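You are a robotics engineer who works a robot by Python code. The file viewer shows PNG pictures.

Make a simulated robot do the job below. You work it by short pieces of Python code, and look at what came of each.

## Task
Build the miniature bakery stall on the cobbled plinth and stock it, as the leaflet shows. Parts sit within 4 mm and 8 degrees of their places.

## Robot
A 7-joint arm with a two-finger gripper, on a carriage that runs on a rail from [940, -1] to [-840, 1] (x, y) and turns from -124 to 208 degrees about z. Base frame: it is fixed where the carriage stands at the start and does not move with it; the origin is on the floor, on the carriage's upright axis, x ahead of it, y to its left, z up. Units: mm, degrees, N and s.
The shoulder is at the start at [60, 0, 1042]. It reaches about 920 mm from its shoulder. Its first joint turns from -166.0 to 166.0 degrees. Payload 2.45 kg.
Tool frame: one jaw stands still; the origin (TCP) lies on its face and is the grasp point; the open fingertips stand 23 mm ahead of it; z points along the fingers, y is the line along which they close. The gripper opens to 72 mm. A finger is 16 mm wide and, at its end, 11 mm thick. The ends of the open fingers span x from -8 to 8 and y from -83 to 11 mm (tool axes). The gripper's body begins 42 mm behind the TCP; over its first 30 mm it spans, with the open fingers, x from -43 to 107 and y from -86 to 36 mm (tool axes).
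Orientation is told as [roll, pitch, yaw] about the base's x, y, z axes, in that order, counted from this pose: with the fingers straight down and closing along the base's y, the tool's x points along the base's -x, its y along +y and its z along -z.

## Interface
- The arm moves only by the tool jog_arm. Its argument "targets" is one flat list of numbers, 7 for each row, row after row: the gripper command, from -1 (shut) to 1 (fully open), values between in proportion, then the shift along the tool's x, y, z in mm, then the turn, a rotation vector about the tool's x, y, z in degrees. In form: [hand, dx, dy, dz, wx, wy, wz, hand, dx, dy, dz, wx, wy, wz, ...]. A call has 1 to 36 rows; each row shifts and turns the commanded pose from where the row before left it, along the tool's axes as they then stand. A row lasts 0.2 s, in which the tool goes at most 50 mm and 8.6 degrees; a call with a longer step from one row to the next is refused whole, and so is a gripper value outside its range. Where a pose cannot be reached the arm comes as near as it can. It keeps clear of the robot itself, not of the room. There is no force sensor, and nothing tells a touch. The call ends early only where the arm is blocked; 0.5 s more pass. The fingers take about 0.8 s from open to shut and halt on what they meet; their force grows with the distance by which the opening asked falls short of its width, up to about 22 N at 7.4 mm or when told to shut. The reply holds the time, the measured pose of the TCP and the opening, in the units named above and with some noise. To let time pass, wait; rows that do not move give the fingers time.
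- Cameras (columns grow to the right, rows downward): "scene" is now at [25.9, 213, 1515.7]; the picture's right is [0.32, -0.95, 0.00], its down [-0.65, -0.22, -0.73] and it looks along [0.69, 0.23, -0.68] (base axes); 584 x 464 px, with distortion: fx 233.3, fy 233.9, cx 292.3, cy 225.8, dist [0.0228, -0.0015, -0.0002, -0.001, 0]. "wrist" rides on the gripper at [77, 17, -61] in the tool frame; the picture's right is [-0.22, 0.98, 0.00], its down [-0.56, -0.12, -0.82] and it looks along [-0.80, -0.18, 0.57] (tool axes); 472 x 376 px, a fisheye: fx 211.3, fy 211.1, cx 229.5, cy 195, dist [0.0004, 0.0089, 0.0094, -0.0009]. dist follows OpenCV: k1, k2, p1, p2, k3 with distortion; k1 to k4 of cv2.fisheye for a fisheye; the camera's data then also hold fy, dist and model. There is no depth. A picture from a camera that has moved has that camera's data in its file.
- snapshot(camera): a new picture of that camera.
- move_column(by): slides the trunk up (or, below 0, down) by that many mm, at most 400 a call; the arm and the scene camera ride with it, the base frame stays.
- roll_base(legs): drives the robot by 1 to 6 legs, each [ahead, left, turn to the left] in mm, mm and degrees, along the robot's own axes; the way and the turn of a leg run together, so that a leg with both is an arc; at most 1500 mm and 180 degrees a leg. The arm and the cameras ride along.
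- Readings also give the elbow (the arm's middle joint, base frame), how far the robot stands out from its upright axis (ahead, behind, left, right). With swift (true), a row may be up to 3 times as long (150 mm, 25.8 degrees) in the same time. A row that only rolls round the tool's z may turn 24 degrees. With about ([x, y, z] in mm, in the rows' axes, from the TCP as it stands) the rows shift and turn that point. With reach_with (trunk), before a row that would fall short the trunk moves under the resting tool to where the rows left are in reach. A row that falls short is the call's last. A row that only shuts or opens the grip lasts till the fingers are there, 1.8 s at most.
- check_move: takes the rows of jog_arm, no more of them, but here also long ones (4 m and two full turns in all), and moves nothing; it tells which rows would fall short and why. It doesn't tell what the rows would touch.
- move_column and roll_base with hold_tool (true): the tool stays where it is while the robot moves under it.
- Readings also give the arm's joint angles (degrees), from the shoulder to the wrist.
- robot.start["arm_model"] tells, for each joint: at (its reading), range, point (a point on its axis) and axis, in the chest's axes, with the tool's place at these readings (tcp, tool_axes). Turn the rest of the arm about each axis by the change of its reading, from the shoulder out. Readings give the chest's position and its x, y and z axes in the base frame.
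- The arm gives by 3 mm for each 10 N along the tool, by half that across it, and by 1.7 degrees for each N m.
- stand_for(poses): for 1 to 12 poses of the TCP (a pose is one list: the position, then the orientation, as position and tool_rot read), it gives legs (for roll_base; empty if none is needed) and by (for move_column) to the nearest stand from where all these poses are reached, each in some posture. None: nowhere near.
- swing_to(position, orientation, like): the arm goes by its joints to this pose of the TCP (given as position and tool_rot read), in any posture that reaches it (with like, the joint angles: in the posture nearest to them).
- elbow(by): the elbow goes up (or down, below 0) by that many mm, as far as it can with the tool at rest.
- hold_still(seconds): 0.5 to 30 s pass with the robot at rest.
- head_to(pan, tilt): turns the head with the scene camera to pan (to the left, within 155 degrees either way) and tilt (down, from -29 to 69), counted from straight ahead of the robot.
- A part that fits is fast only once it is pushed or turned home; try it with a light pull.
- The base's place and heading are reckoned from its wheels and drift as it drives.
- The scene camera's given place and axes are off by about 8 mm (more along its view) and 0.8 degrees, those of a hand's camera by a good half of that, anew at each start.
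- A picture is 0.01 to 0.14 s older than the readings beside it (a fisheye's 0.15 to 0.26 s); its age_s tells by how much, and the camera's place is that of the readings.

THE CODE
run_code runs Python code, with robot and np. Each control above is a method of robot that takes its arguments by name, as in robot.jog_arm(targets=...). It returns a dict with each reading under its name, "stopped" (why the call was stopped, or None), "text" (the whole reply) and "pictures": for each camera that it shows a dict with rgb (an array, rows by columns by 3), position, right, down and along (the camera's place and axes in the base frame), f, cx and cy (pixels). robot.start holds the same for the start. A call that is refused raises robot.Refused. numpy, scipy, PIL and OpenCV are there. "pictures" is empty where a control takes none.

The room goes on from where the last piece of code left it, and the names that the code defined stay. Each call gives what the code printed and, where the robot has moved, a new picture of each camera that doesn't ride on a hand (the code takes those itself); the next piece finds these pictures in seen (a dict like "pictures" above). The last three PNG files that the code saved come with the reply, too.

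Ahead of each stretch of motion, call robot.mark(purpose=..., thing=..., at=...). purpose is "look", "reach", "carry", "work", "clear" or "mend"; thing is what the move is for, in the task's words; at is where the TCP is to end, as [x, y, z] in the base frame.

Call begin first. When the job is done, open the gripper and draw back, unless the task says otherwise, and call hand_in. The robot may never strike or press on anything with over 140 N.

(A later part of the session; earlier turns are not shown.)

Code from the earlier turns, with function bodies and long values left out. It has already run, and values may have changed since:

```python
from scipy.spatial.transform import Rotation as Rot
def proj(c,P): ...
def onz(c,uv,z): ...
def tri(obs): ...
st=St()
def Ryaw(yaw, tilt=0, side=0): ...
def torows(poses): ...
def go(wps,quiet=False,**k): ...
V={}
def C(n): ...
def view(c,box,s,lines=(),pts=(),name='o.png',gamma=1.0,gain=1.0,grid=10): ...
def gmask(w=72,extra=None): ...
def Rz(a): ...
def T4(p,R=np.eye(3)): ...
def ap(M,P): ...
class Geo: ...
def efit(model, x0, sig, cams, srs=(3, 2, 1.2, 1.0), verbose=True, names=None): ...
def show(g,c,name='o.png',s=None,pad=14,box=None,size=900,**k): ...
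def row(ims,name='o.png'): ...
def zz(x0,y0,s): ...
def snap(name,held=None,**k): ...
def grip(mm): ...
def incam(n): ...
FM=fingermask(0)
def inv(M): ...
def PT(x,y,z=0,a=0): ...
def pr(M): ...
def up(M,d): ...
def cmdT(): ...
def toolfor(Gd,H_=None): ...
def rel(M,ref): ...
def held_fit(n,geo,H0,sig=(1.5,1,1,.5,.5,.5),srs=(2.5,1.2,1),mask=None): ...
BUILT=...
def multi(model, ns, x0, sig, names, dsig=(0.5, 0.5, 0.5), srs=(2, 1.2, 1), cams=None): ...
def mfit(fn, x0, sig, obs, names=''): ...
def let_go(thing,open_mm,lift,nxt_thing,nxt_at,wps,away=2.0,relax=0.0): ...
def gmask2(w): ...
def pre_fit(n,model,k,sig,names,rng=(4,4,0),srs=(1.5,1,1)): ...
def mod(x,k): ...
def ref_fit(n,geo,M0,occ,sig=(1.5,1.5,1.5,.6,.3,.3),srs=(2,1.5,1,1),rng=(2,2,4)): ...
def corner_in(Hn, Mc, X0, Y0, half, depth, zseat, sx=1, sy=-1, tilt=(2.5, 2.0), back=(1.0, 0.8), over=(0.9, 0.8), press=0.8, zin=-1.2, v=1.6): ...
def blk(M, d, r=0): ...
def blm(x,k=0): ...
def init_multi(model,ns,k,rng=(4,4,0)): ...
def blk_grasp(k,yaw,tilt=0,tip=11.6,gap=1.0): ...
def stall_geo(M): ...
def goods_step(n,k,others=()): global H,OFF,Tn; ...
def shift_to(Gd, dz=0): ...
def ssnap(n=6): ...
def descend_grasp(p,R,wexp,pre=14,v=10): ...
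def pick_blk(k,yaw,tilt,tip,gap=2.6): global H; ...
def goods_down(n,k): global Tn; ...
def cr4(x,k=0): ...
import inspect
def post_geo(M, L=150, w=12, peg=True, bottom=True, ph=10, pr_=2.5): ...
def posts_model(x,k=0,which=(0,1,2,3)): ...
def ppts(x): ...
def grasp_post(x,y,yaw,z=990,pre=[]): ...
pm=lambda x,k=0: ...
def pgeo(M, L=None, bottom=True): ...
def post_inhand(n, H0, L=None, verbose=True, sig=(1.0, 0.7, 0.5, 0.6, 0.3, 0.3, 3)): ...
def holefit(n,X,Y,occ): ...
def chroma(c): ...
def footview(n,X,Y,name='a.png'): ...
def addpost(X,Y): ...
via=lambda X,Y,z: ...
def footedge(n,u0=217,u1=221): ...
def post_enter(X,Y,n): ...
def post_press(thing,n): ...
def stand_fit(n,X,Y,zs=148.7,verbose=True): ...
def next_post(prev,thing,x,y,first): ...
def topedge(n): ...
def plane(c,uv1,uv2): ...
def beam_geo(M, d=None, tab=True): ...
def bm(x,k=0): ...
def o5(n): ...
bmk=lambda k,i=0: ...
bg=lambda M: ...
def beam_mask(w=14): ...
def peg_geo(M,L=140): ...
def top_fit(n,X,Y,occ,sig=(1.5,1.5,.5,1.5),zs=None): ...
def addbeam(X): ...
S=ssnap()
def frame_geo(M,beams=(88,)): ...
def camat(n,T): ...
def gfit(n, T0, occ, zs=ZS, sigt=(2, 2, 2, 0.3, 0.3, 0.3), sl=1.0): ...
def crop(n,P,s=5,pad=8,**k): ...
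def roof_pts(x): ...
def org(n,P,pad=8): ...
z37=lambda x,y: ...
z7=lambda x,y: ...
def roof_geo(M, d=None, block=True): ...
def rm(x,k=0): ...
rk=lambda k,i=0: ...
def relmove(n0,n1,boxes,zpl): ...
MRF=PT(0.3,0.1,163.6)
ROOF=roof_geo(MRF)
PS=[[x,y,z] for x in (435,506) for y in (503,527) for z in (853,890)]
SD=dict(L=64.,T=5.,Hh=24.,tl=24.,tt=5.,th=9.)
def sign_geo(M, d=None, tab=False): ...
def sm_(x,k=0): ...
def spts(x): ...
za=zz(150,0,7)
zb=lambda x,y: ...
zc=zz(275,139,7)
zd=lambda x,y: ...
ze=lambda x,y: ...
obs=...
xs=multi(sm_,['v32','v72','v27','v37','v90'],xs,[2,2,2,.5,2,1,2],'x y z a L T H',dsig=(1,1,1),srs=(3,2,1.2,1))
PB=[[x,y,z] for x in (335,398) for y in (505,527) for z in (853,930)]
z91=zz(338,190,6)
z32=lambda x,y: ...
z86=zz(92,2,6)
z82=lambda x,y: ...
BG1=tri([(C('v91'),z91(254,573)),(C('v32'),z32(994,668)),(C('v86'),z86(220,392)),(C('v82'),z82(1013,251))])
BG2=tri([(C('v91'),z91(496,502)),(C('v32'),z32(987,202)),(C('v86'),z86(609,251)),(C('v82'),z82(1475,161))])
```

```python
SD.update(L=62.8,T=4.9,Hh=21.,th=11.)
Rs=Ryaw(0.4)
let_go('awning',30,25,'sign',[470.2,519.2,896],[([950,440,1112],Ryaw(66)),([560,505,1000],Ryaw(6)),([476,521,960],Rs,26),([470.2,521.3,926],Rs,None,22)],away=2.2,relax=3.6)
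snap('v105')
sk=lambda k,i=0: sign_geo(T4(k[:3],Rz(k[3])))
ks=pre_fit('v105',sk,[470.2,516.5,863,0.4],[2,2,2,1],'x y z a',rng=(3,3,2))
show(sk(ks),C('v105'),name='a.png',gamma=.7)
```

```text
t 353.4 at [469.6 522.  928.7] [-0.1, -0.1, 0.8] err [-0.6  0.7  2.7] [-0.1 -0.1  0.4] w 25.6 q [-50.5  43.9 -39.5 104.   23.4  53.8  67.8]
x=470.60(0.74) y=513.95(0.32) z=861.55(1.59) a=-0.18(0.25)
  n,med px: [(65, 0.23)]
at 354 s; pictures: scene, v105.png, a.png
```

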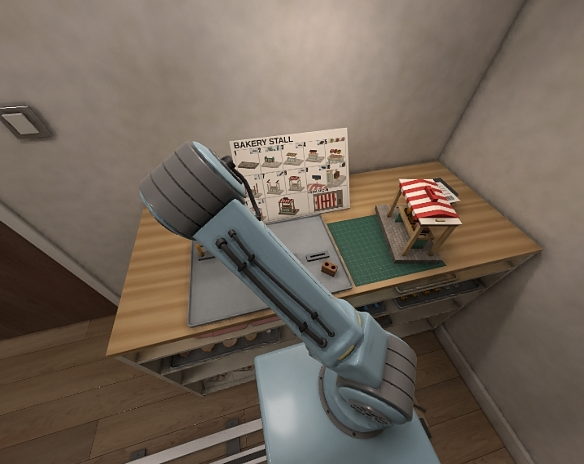

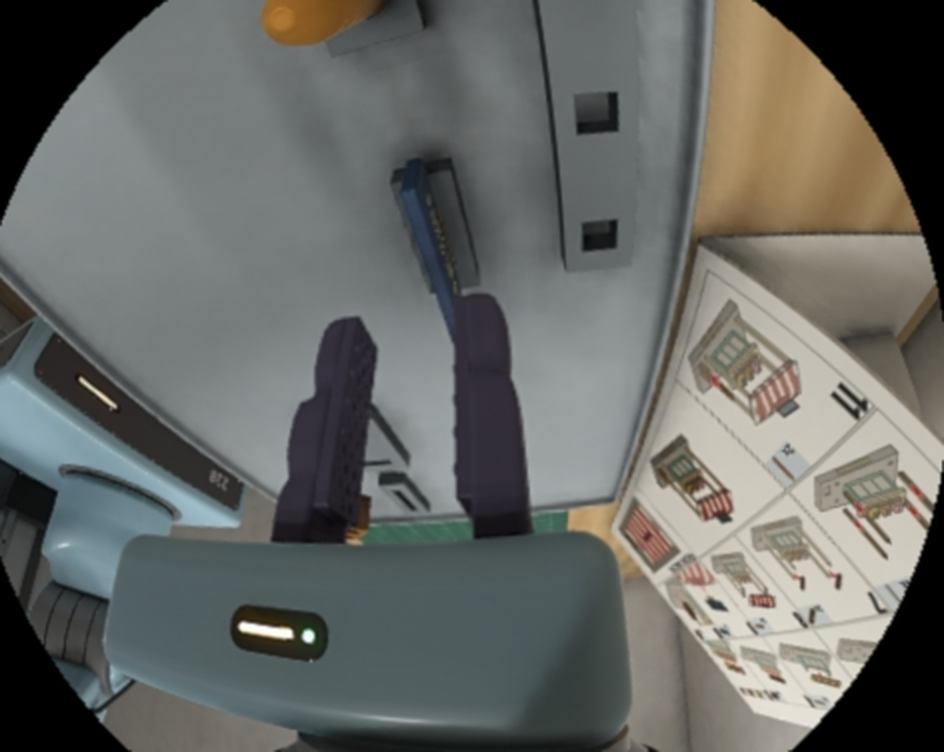

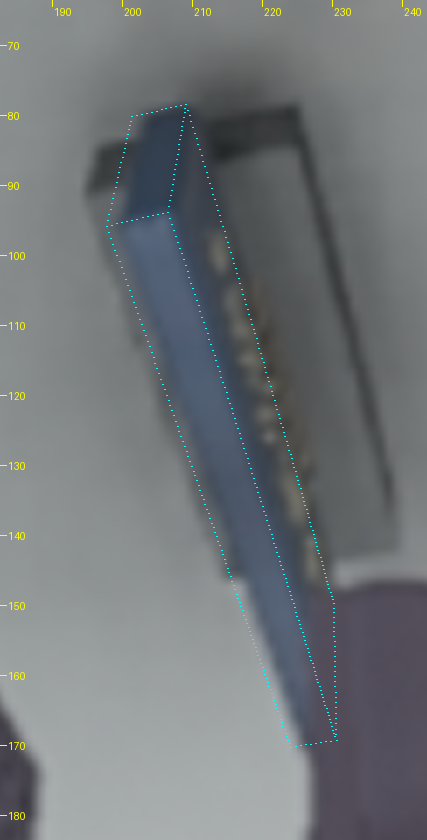

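```python
ks=efit(sk,[470.4,515.6,862.3,0.1],[2,2,1.5,.5],[C('v105')],srs=(1.2,1,1),names='x y z a')
row([show(sk(ks),C('v105'),name=None,gamma=.7,box=(185,70,245,180),s=8),view(C('v105'),(185,70,245,180),8,name=None,gamma=.6)],'a.png')
c=C('v105'); print('post holes',onz(c,[(298.5,56.5),(299.5,117.5)],861))
```

```text
x=470.05(0.52) y=515.11(0.28) z=862.76(1.13) a=0.28(0.23)
  n,med px: [(70, 0.19)]
post holes [[433.8  571.82 861.  ]
 [480.28 571.75 861.  ]]
at 354 s; pictures: a.png
```

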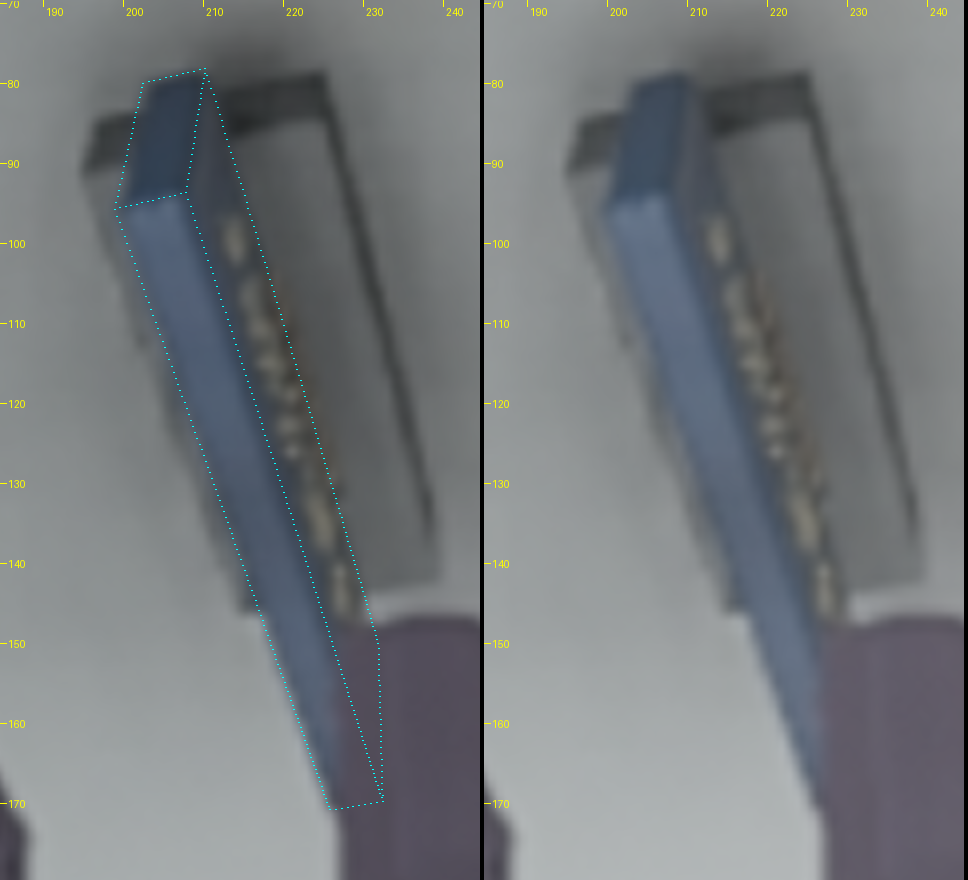

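```python
R=Ryaw(0.2); p=np.array([470.3,515.3+2.3,894.5]); e0=st.m['p'][2]-st.p[2]
go([(p+[0,0,14]+R[:,1]*2.4,R),(p+[0,0,7]+R[:,1]*2.0,R,None,9),(p,R,None,6)],sm=1.5)
assert st.m['p'][2]-p[2]-e0<2.8
grip(0); snap('v106')
Hs0=inv(cmdT())@T4(np.r_[470.3,515.3+0.55,862.4],Rz(0.2)); print(Hs0)
show(sign_geo(Hs0,tab=True),incam('v106'),name='a.png',gamma=.6)
```

```text
t 355.1 at [469.6 518.4 898.2] [-0.1, 0.0, 0.2] err [-0.7  0.8  3.7] [-0.1 -0.   0. ] w 25.6 q [-49.4  46.4 -37.4 105.4  27.6  49.4  67.3]
t 356.0 at [469.5 518.  898.7] [0.0, 0.0, 0.2] err [-0.8  0.4  4.2] [0. 0. 0.] w 4.7 q [-49.5  46.4 -37.4 105.5  27.6  49.4  67.3]
[[-1.    0.    0.    0.01]
 [ 0.    1.    0.   -1.75]
 [ 0.    0.   -1.   32.1 ]
 [ 0.    0.    0.    1.  ]]
at 357 s; pictures: scene, v106.png, a.png
```

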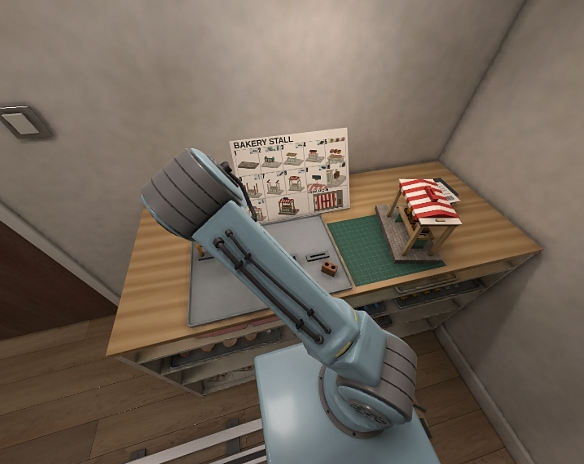

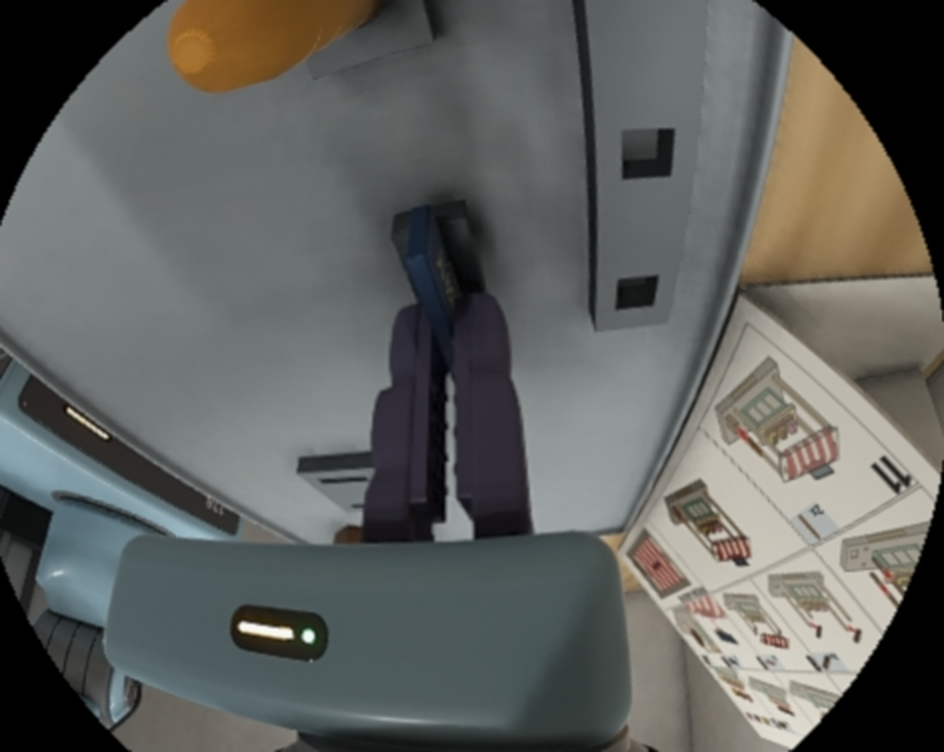

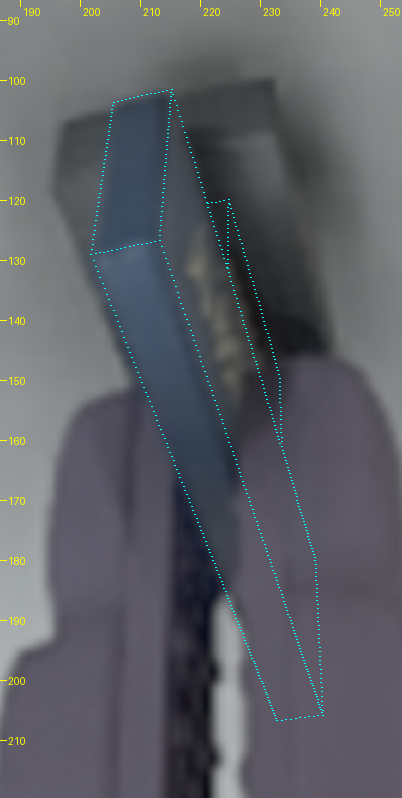

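```python
H=Hs0.copy(); H[:3,3]=[-0.5,-1.9,32.3]
GOAL=MRF@T4([0,0,28.66]); OFF=np.eye(4)
p,R=pr(toolfor(up(GOAL,17))); p=p-[0.55,0.1,0]
robot.mark(purpose='carry',thing='sign',at=(p-[0,0,19]).tolist())
p0=st.p.copy()
go([(p0+[0,0,14],None,None,8),(p0+[8,0,55],None,None,25),([840,470,1122],Ryaw(52)),(p+[-45,8,14],R),(p,R,None,20)],sm=2)
snap('v107')
V['v107']['mask']=gmask(5)
occ=[(M,lo-1,hi+1) for M,lo,hi in sign_geo(up(cmdT(),2)@H).box]
def roof_locate(n,occ):
    Tn,g=ref_fit(n,roof_geo,MRF,occ,sig=(1.5,1.5,2,.4,.4,.4),rng=(2,2,4)); print('tool-cmd',Tn[:3,3]-st.p); return Tn,g
Tn,g=roof_locate('v107',occ); print('part vs goal',rel(Tn@H,GOAL))
show(g,C('v107'),name='a.png')
row([show(sign_geo(H,tab=True),incam('v107'),name=None,gamma=.7,box=(190,85,250,190),s=9),view(C('v107'),(190,85,250,190),9,name=None,gamma=.7)],'b.png')
```

```text
t 361.1 at [1047.6  430.5 1117. ] [0.2, -0.2, 76.0] err [ 0.84 -1.18  3.88] [ 0.24  0.15 -0.25] w 0.0 q [ 23.3  28.3 -33.3  88.4  -6.3  80.7 -67.6]
ref [-0.79  0.08 -3.53 -0.16 -0.1   0.16] score 536
tool-cmd [0.52 0.84 3.53]
part vs goal [ 0.65  0.29 20.53  0.16  0.1  -0.16]
at 362 s; pictures: scene, v107.png, a.png, b.png
```

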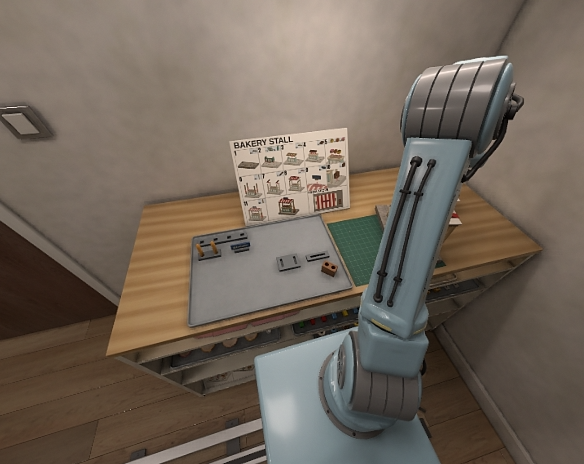

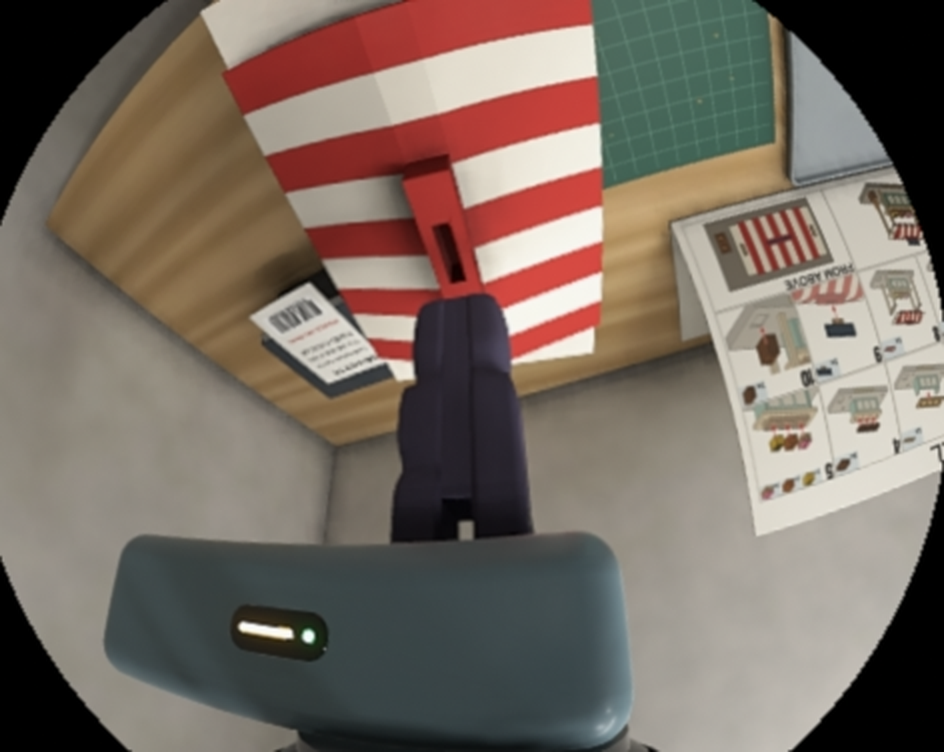

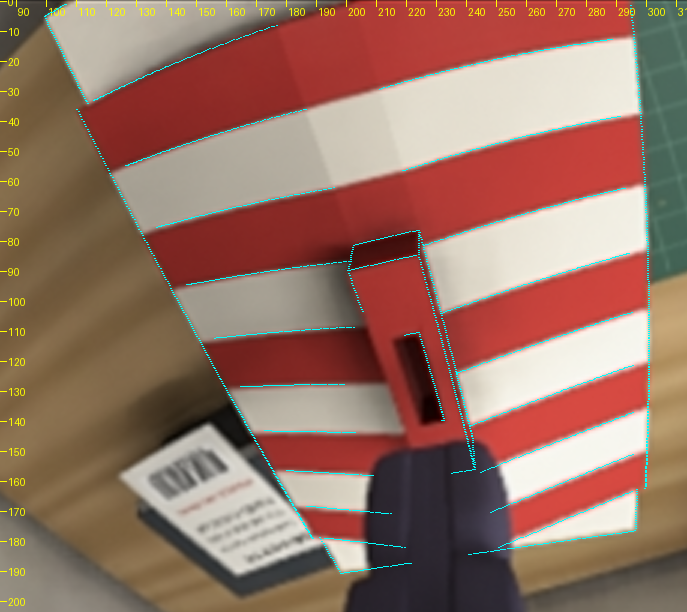

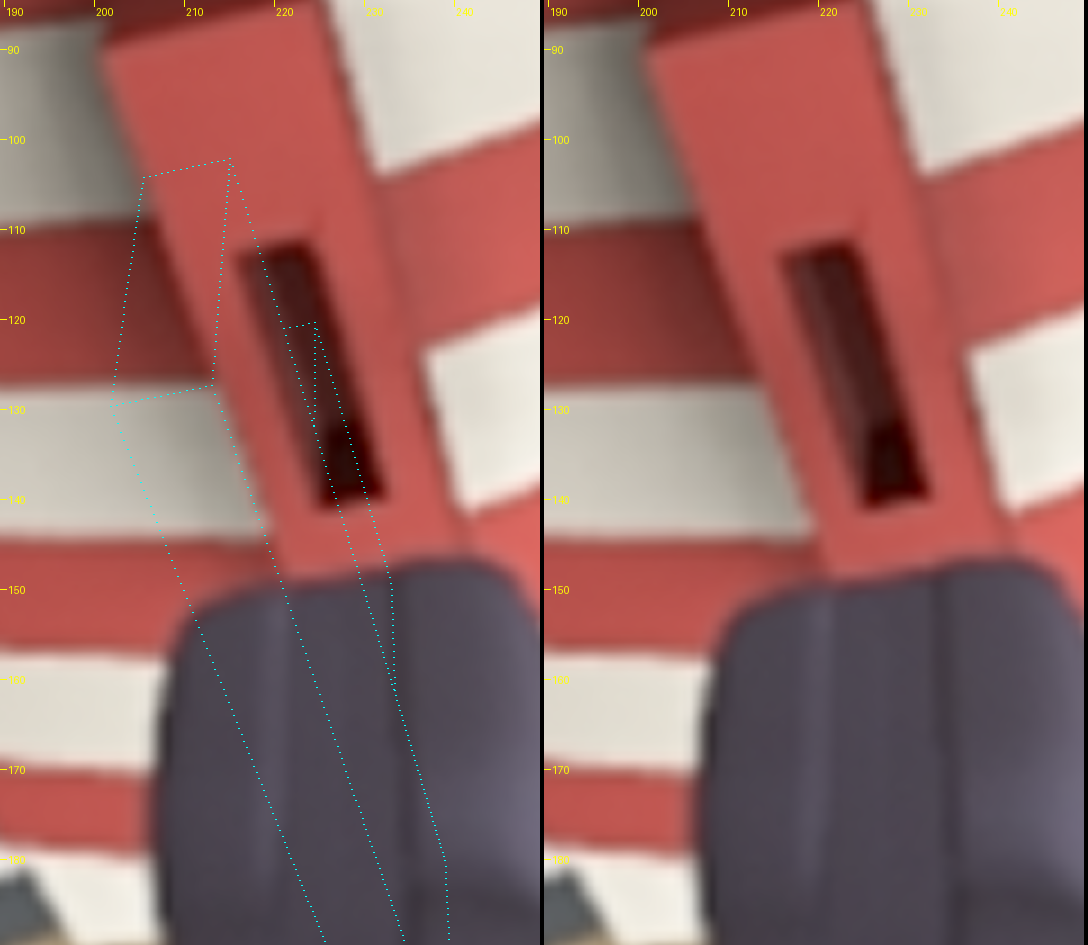

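```python
S2=ssnap(10)
row([view(S2,(190,222,280,275),10,name=None,gamma=.8)],'a.png')
row([view(S,(190,222,280,275),10,name=None,gamma=.8)],'b.png')
print(st.last['text'])
```

```text
time_s: 361.6
position: [1047.3, 430.7, 1117.0]
tool_rot: [0.2, -0.2, 76.0]
width: 0.0
joint angles: [23.2, 28.2, -33.3, 88.4, -6.3, 80.7, -67.6]
elbow: [784.7, 255.5, 1383.1]
trunk travel left (down, up): [-525.0, 65.0]
robot x, y, heading: [684.1, -2.4, 91.2]
stands out: [484.0, 228.0, 1736.0, 468.0]
chest position: [683.8, -1.5, 1042.1]
chest axes: [[-0.0186, 0.9998, 0.0], [-0.9998, -0.0186, 0.0], [0.0, 0.0, 1.0]]
head pan, tilt: [-14.9, 48.0]
at 362 s; pictures: a.png, b.png
```

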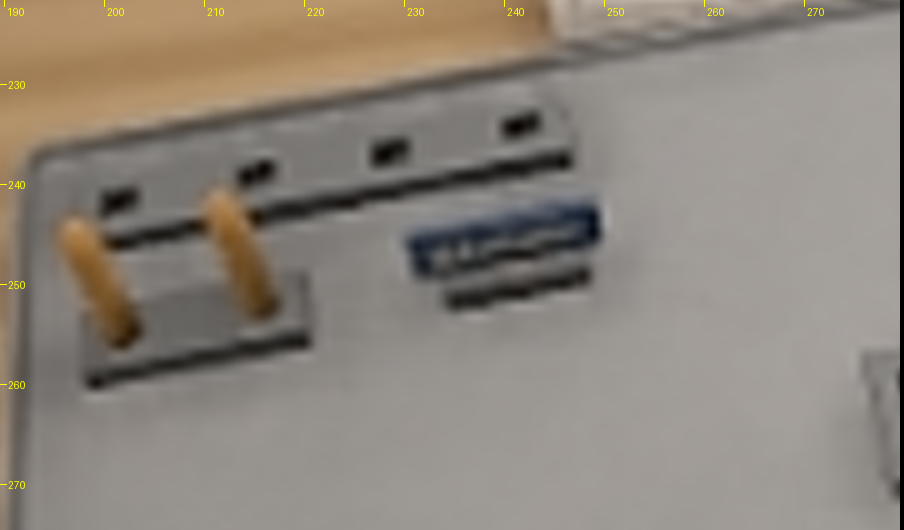

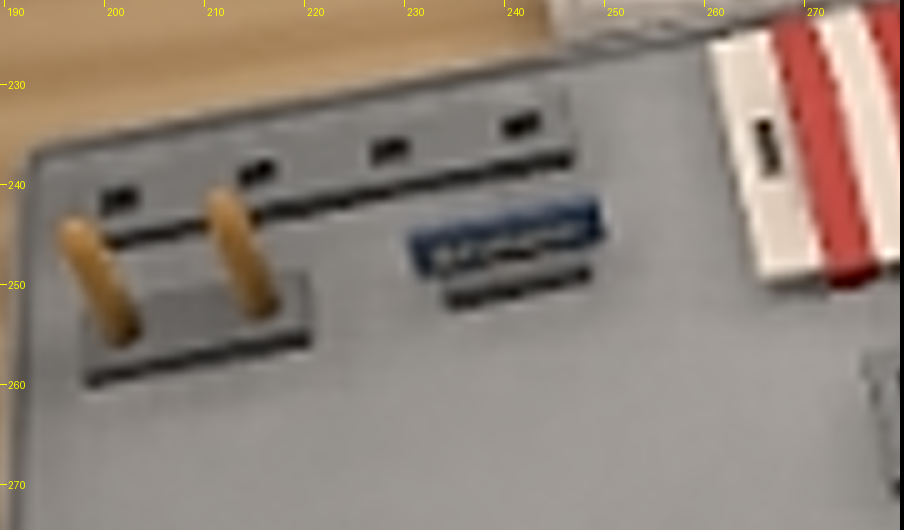

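```python
print(V['v106']['m'],V['v105']['m'])
print({n:V[n]['m']['w'] for n in V})
row([view(C('v106'),(185,90,260,265),6,name=None,gamma=.55),view(C('v107'),(185,90,260,265),6,name=None,gamma=.55),view(C('v72'),(185,90,260,265),6,name=None,gamma=.55)],'a.png')
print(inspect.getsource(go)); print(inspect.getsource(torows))
```

```text
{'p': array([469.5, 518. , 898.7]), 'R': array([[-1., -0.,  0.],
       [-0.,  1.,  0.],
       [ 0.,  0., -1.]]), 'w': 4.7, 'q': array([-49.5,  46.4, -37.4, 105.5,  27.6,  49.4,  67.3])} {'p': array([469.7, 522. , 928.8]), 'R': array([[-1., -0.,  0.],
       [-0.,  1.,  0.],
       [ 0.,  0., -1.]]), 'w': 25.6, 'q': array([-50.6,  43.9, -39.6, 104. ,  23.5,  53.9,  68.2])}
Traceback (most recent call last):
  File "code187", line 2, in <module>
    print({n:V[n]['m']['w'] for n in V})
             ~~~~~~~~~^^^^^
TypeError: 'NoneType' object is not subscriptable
at 362 s; pictures: none, as the robot has not moved
```

```python
print({n:V[n]['m']['w'] for n in V if V[n].get('m')})
row([view(C('v106'),(185,90,260,265),6,name=None,gamma=.55),view(C('v107'),(185,90,260,265),6,name=None,gamma=.55),view(C('v72'),(185,90,260,265),6,name=None,gamma=.55)],'a.png')
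```

```text
{'v1': 71.9, 'v2': 71.9, 'v3': 71.9, 'v4': 71.9, 'v5': 71.9, 'v5b': 71.9, 'v6': 39.9, 'v7': 30.1, 'v8': 26.1, 'v9': 6.1, 'v10': 6.1, 'v11': 6.1, 'v12': 6.1, 'v13': 6.1, 'v14': 6.1, 'v15': 6.1, 'v16': 6.1, 'v17': 6.1, 'v18': 6.1, 'v19': 6.1, 'v20': 23.9, 'v21': 6.1, 'v22': 6.1, 'v23': 6.1, 'v24': 6.1, 'v25': 6.1, 'v26': 6.1, 'v27': 23.9, 'v28': 5.8, 'v29': 5.8, 'v30': 5.8, 'v31': 71.6, 'v32': 71.6, 'v33': 71.6, 'v34': 66.8, 'v35': 66.8, 'v36': 66.8, 'v37': 53.9, 'v38': 41.0, 'v39': 41.0, 'v40': 41.0, 'v41': 44.0, 'v42': 30.6, 'v43': 30.9, 'v44': 30.9, 'v45': 30.9, 'v46': 30.9, 'v47': 30.9, 'v48': 30.9, 'v49': 30.9, 'v50': 30.9, 'v51': 50.0, 'v52': 40.6, 'v53': 40.6, 'v54': 44.0, 'v55': 32.2, 'v56': 32.2, 'v57': 44.3, 'v58': 0.0, 'v59': 45.6, 'v60': 32.3, 'v61': 32.3, 'v62': 32.3, 'v63': 32.3, 'v64': 32.3, 'v65': 32.3, 'v66': 46.0, 'v67': 31.9, 'v68': 31.9, 'v69': 31.9, 'v70': 31.9, 'v71': 32.1, 'v72': 10.7, 'v73': 10.7, 'v74': 10.7, 'v75': 10.7, 'v76': 10.7, 'v77': 10.7, 'v78': 10.8, 'v79': 10.8, 'v80': 10.8, 'v81': 10.8, 'v82': 10.7, 'v83': 10.7, 'v84': 10.7, 'v85': 10.7, 'v86': 10.5, 'v87': 10.5, 'v88': 10.5, 'v89': 10.5, 'v90': 32.1, 'v91': 12.8, 'v92': 12.8, 'v93': 12.8, 'v94': 12.8, 'v95': 32.0, 'v96': 12.8, 'v97': 12.8, 'v98': 12.8, 'v99': 12.8, 'v100': 32.0, 'v101': 13.6, 'v102': 13.6, 'v103': 13.6, 'v104': 13.6, 'v105': 25.6, 'v106': 4.7, 'v107': 0.0}
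at 362 s; pictures: a.png
```

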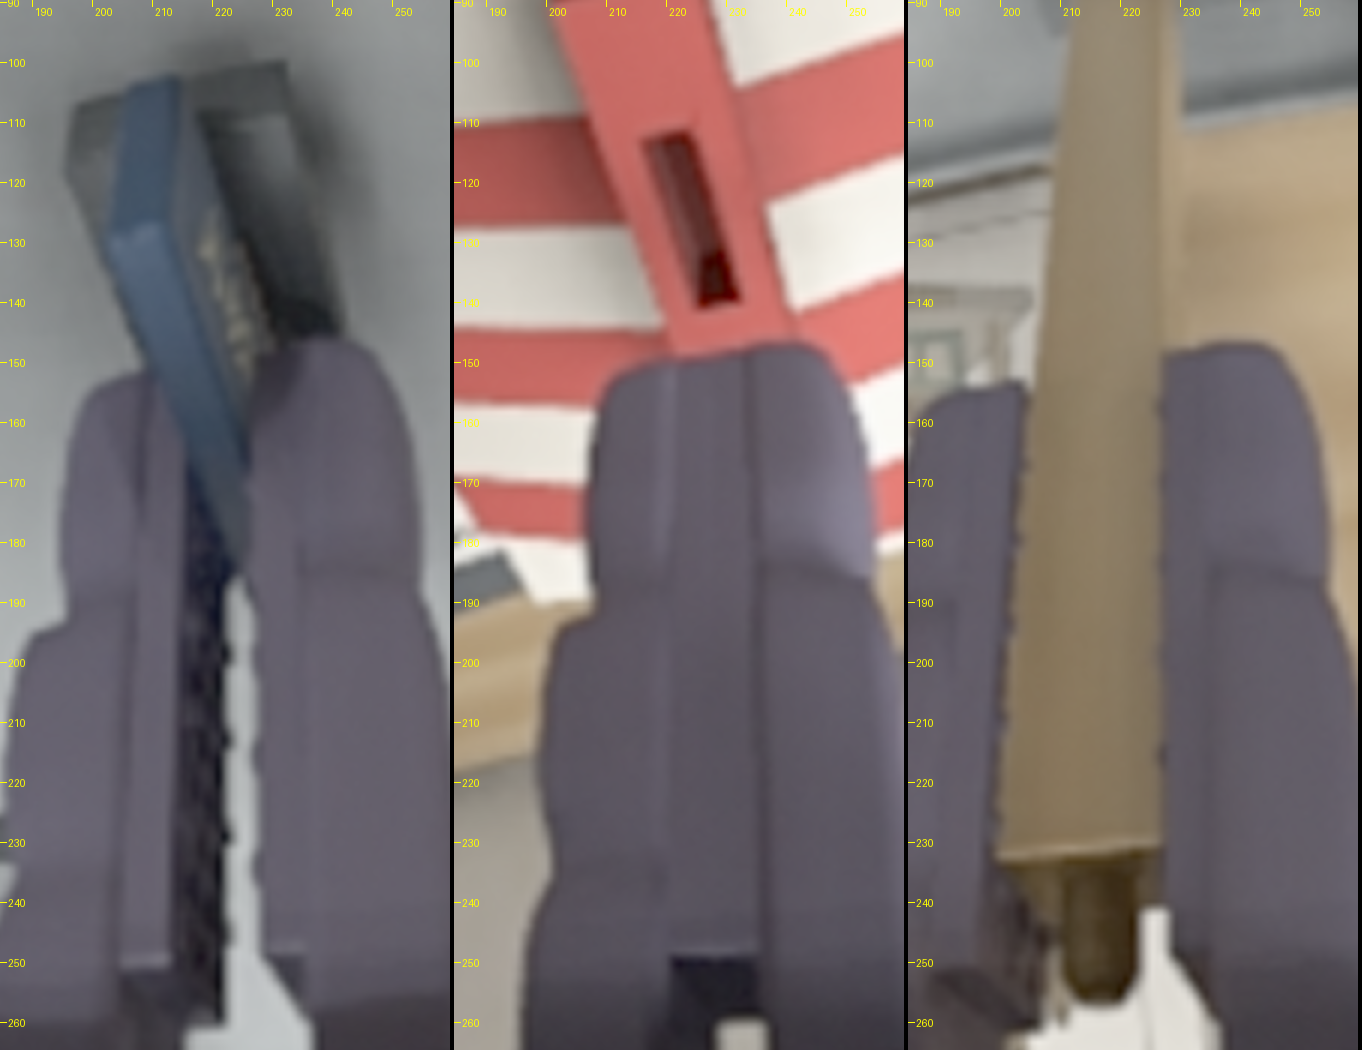

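```python
ci=incam('v106')
print(proj(ci,[[8,-4.7,23],[8,-4.7,11],[8,0,23],[8,0,11],[8,-4.7,-30],[8,0,-30]]))
ci['mask']=gmask2(4.7)&FM
def smod(x,k):
    d=dict(SD); d.update(T=x[6]); return sign_geo(T4(Hs0[:3,3]+x[:3],Rot.from_rotvec(x[3:6],degrees=True).as_matrix()@Hs0[:3,:3]),d)
x=efit(smod,[0,0,0,0,0,0,4.5],[1,1,1,3,1,1,1],[ci],srs=(1.5,1,1),names='dx dy dz rx ry rz T')
g=smod(x,0); g.addpoly(np.eye(4),[[8,-4.7,23],[8,-4.7,-30]],close=False); g.addpoly(np.eye(4),[[8,0,23],[8,0,-30]],close=False); g.box=[]
show(g,ci,name='a.png',box=(185,90,260,200),s=10,gamma=.55)
```

```text
[[216.13 149.5 ]
 [215.39 166.09]
 [224.78 147.98]
 [224.69 164.56]
 [212.72 245.54]
 [224.58 244.56]]
dx=-0.02(0.47) dy=-0.05(0.40) dz=0.03(0.86) rx=-0.01(0.68) ry=-0.20(0.68) rz=0.10(0.78) T=4.54(0.24)
  n,med px: [(43, 0.15)]
at 362 s; pictures: a.png
```

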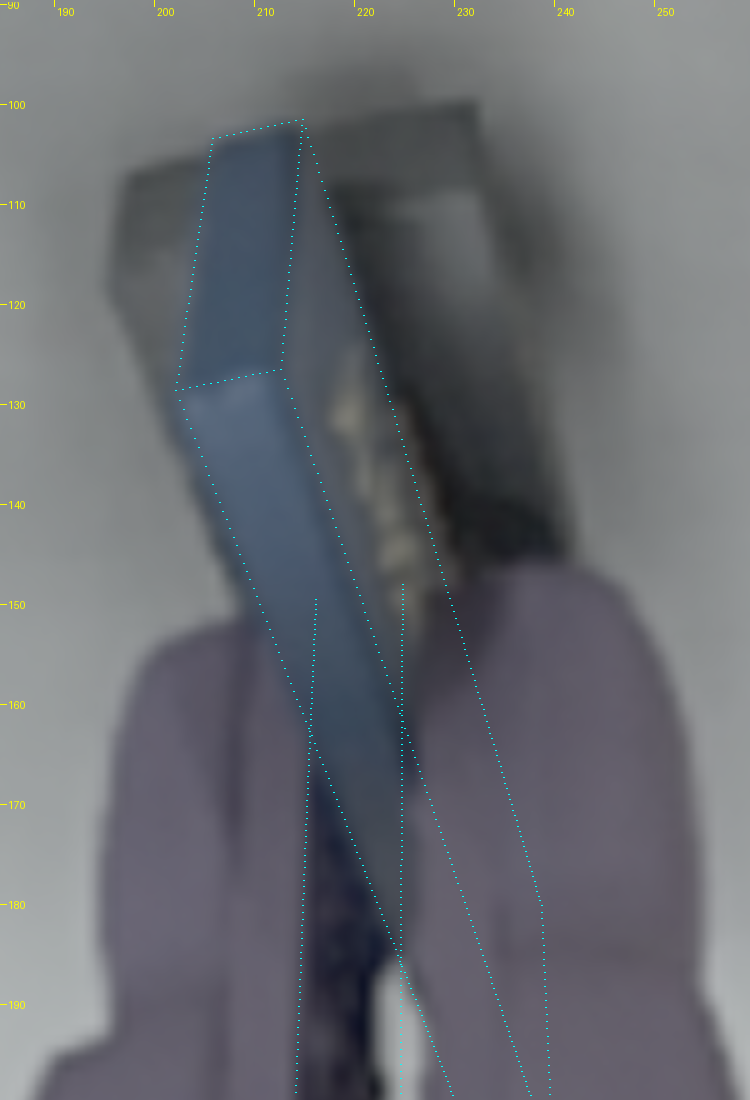

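```python
def hm(x,k=0):
    g=Geo(); g.addbox(T4(x[:3],Rz(x[3])),[-x[4]/2,-x[5]/2,-x[6]],[x[4]/2,x[5]/2,0]); g.box+=sign_geo(T4([x[0],x[1],x[2]+2],Rz(x[3]))).box; return g
xh=multi(hm,['v105','v72','v32','v27','v37'],[470.3,515.4,860.5,0.2,52,21,9],[2,2,2,.5,4,3,1],'x y z a L W H',dsig=(1,1,1),srs=(3,2,1.2,1))
V['v106']['mask']=gmask(5)
xh2=efit(hm,xh,[2,2,.5,.3,0,0,0],[C('v106')],srs=(3,2,1.2,1),names='x y z a')
print('holder in tool',ap(inv(T4(*V['v106']['cmd'])),[xh2[:3]]))
row([show(hm(xh),C('v105'),name=None,gamma=.55,s=9),show(hm(xh2),C('v106'),name=None,gamma=.55,s=9)],'a.png')
```

```text
x=469.98(0.35) y=515.75(0.12) z=862.81(0.64) a=0.13(0.13) L=51.06(0.59) W=21.13(0.12) H=8.74(0.67) d=0.18(0.43) d=-0.78(0.24) d=-0.21(0.81) d=0.30(0.51) d=0.37(0.28) d=0.90(0.67) d=0.33(0.63) d=0.71(0.71) d=0.46(0.78) d=0.11(0.38) d=0.31(0.71) d=0.11(0.68)
  n,med px: [(79, 0.17), (97, 0.16), (56, 0.14), (51, 0.33), (37, 0.03)]
x=469.60(0.29) y=516.33(0.19) z=862.77(0.49) a=0.18(0.27)
  n,med px: [(48, 0.26)]
holder in tool [[ 0.7  -1.27 31.73]]
at 362 s; pictures: a.png
```

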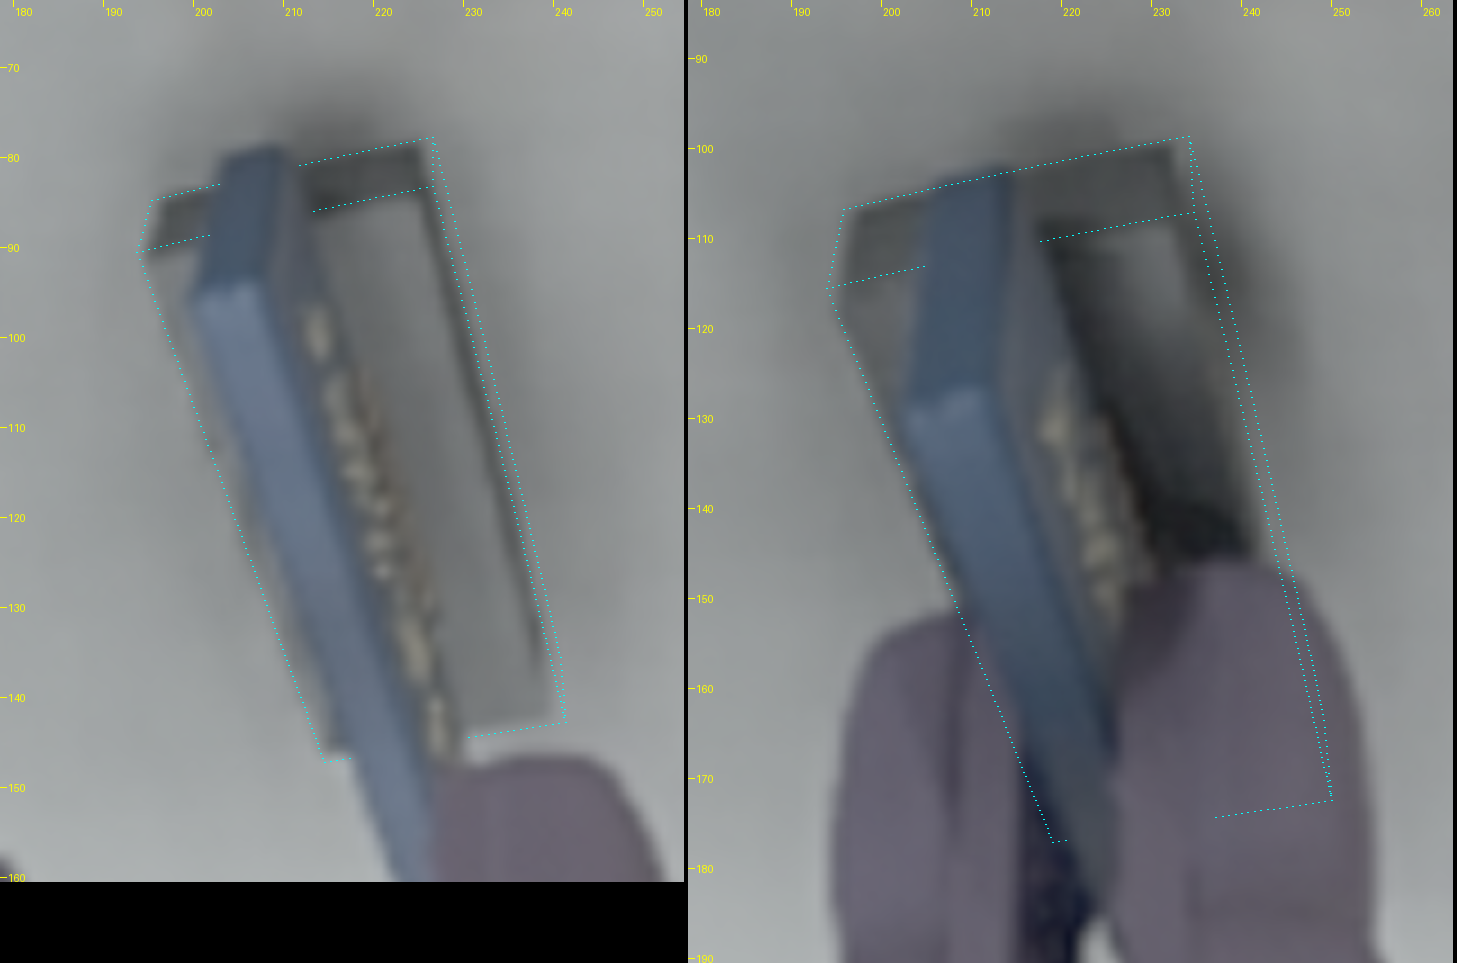

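```python
Rs=Ryaw(90.15); robot.mark(purpose='mend',thing='sign',at=[438.6,515.9,888])
go([([960,440,1112],Ryaw(79),72),([540,505,985],Rs),([440,515.9,950],Rs),([436.0,515.9,922],Rs,None,22)],sm=2)
snap('v108')
SD.update(T=4.7)
V['v108']['mask']=gmask2(72)&FM
ks=pre_fit('v108',sk,[470.0,516.0,864,0.15],[2,2,2,1],'x y z a',rng=(3,3,2))
show(sk(ks),C('v108'),name='a.png',gamma=.7)
```

```text
t 365.5 at [436.1 516.8 926.1] [-0.2, 0.0, 89.9] err [0.1 0.9 4.1] [ 0.   -0.2  -0.25] w 71.9 q [-40.7  40.4 -19.4 101.8   6.4  47.8  -0.1]
x=469.46(0.13) y=515.25(0.24) z=861.83(0.30) a=0.07(0.17)
  n,med px: [(132, 0.18)]
at 366 s; pictures: scene, v108.png, a.png
```

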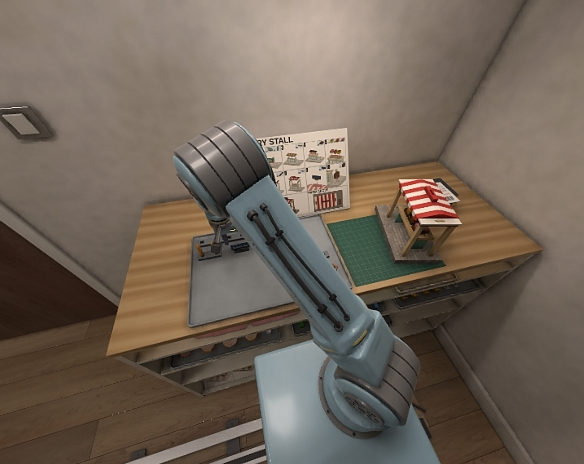

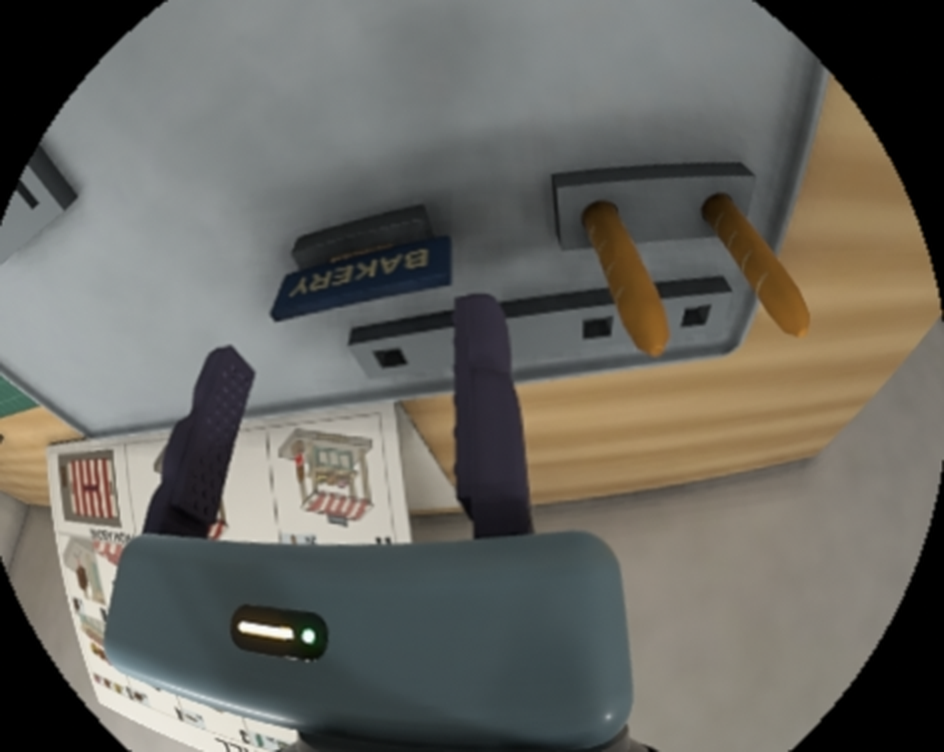

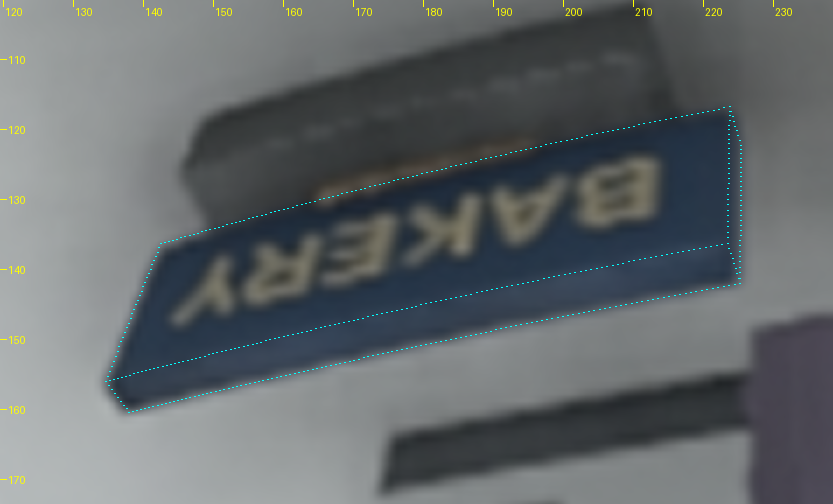

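```python
R=Ryaw(90.1); p=np.array([469.46-31.2,515.3,889.5]); e0=st.m['p'][2]-st.p[2]
go([(p+[0,0,17]+R[:,1]*2.4,R),(p+[0,0,7]+R[:,1]*2.0,R,None,9),(p,R,None,6)],sm=1.5)
assert st.m['p'][2]-p[2]-e0<2.8
grip(0); snap('v109',save=False)
Hs0=inv(cmdT())@T4(np.r_[469.46-0.3,515.25,861.9],Rz(0.1)); print(Hs0)
sgm=lambda M:sign_geo(M)
H=held_fit('v109',sgm,Hs0,sig=(1.5,1,1,1,2,1),mask=gmask2(62)&FM); print(H[:3,3])
assert abs(st.m['w']-62)<3
go([(st.p+[0,0,8],None,None,2)],sm=1)
snap('v110',save=False)
H2=held_fit('v110',sgm,H,sig=(1.5,1,3,1,2,1),mask=gmask2(62)&FM,srs=(4,2.5,1.2,1)); print(H2[:3,3])
row([show(sign_geo(H,tab=True),incam(n),name=None,gamma=.6,box=(105,115,245,215),s=5) for n in ('v109','v110')],'a.png')
```

```text
t 367.2 at [439.  517.2 893.4] [-0.2, -0.1, 90.0] err [0.74 1.9  3.9 ] [ 0.1 -0.2 -0.1] w 71.9 q [-39.4  43.3 -17.8 102.9   9.   42.9  -0.1]
t 368.1 at [439.2 517.1 893.3] [-0.2, -0.1, 90.0] err [0.94 1.8  3.8 ] [ 0.1 -0.2 -0.1] w 62.9 q [-39.4  43.3 -17.8 102.9   9.1  42.9  -0.1]
[[ -0.   -1.    0.    0.1]
 [ -1.    0.    0.  -30.9]
 [  0.    0.   -1.   27.6]
 [  0.    0.    0.    1. ]]
dx=0.13(0.56) dy=-0.34(0.65) dz=-0.02(0.64) rx=0.10(0.69) ry=-1.24(0.84) rz=-0.13(0.66)
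  n,med px: [(78, 0.17)]
[  0.24 -31.24  27.58]
t 369.8 at [438.2 516.5 901.7] [-0.2, -0.1, 90.0] err [-0.06  1.2   4.2 ] [ 0.1 -0.2 -0.1] w 62.9 q [-39.6  42.5 -18.1 102.8   8.4  43.9  -0.1]
dx=0.27(0.68) dy=0.03(0.71) dz=-0.05(0.78) rx=0.10(0.68) ry=0.10(0.91) rz=-0.37(0.66)
  n,med px: [(82, 0.13)]
[  0.5  -31.2   27.53]
at 370 s; pictures: scene, a.png
```

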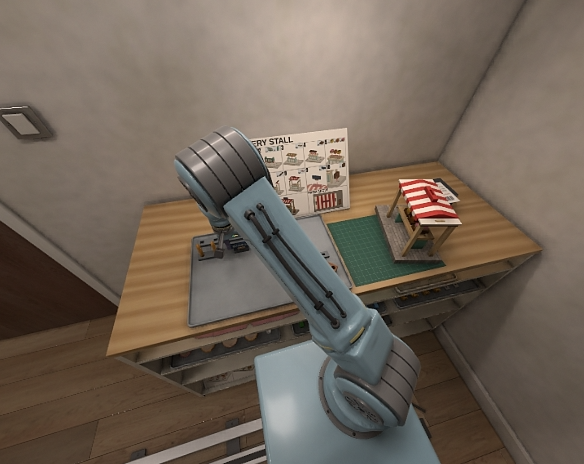

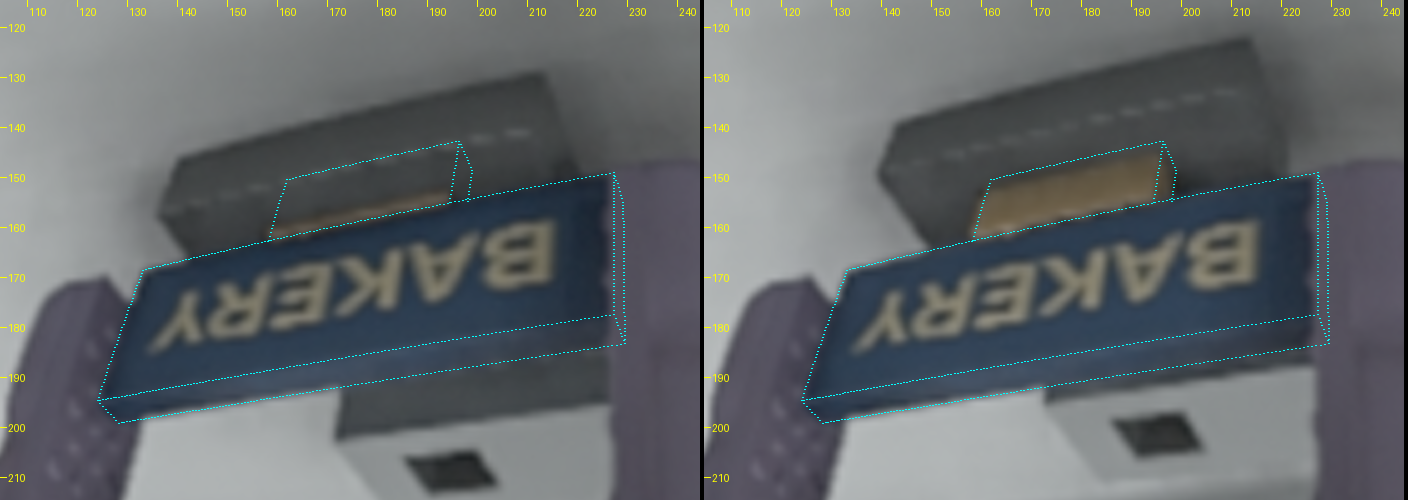

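```python
H=T4([0.3,-31.4,27.6],Hs0[:3,:3])
GOAL=MRF@T4([0,0,28.66],Rz(180)); OFF=np.eye(4)
p,R=pr(toolfor(up(GOAL,16))); p=p+[0.9,0,0]
robot.mark(purpose='carry',thing='sign',at=(p-[0,0,19]).tolist())
p0=st.p.copy()
go([(p0+[0,0,12],None,None,6),(p0+[2,0,50],None,None,25),([520,505,1000],Ryaw(76)),([860,475,1122],Ryaw(14)),(p+[-45,4,14],R),(p,R,None,20)],sm=2)
snap('v111')
assert st.m['w']>55
V['v111']['mask']=gmask(63)
occ=[(M,lo-1.5,hi+1.5) for M,lo,hi in sign_geo(up(cmdT(),3)@H).box]
Tn,g=roof_locate('v111',occ); print('part vs goal',rel(Tn@H,GOAL))
show(g,C('v111'),name='a.png')
row([show(sign_geo(H,tab=True),incam('v111'),name=None,gamma=.7,box=(115,110,240,205),s=8)],'b.png')
```

```text
t 375.1 at [1058.2  460.7 1111.7] [-0.1, -0.1, -13.5] err [ 0.27 -1.55  4.28] [-0.12 -0.07  0.25] w 62.9 q [ 13.8  37.9 -51.6  81.8   3.8  88.7  11.2]
ref [ 0.45  0.18 -4.15  0.21  0.    0.23] score 630
tool-cmd [-0.09 -0.45  4.15]
part vs goal [ 0.25  0.87 20.15  0.21  0.   -0.23]
at 376 s; pictures: scene, v111.png, a.png, b.png
```

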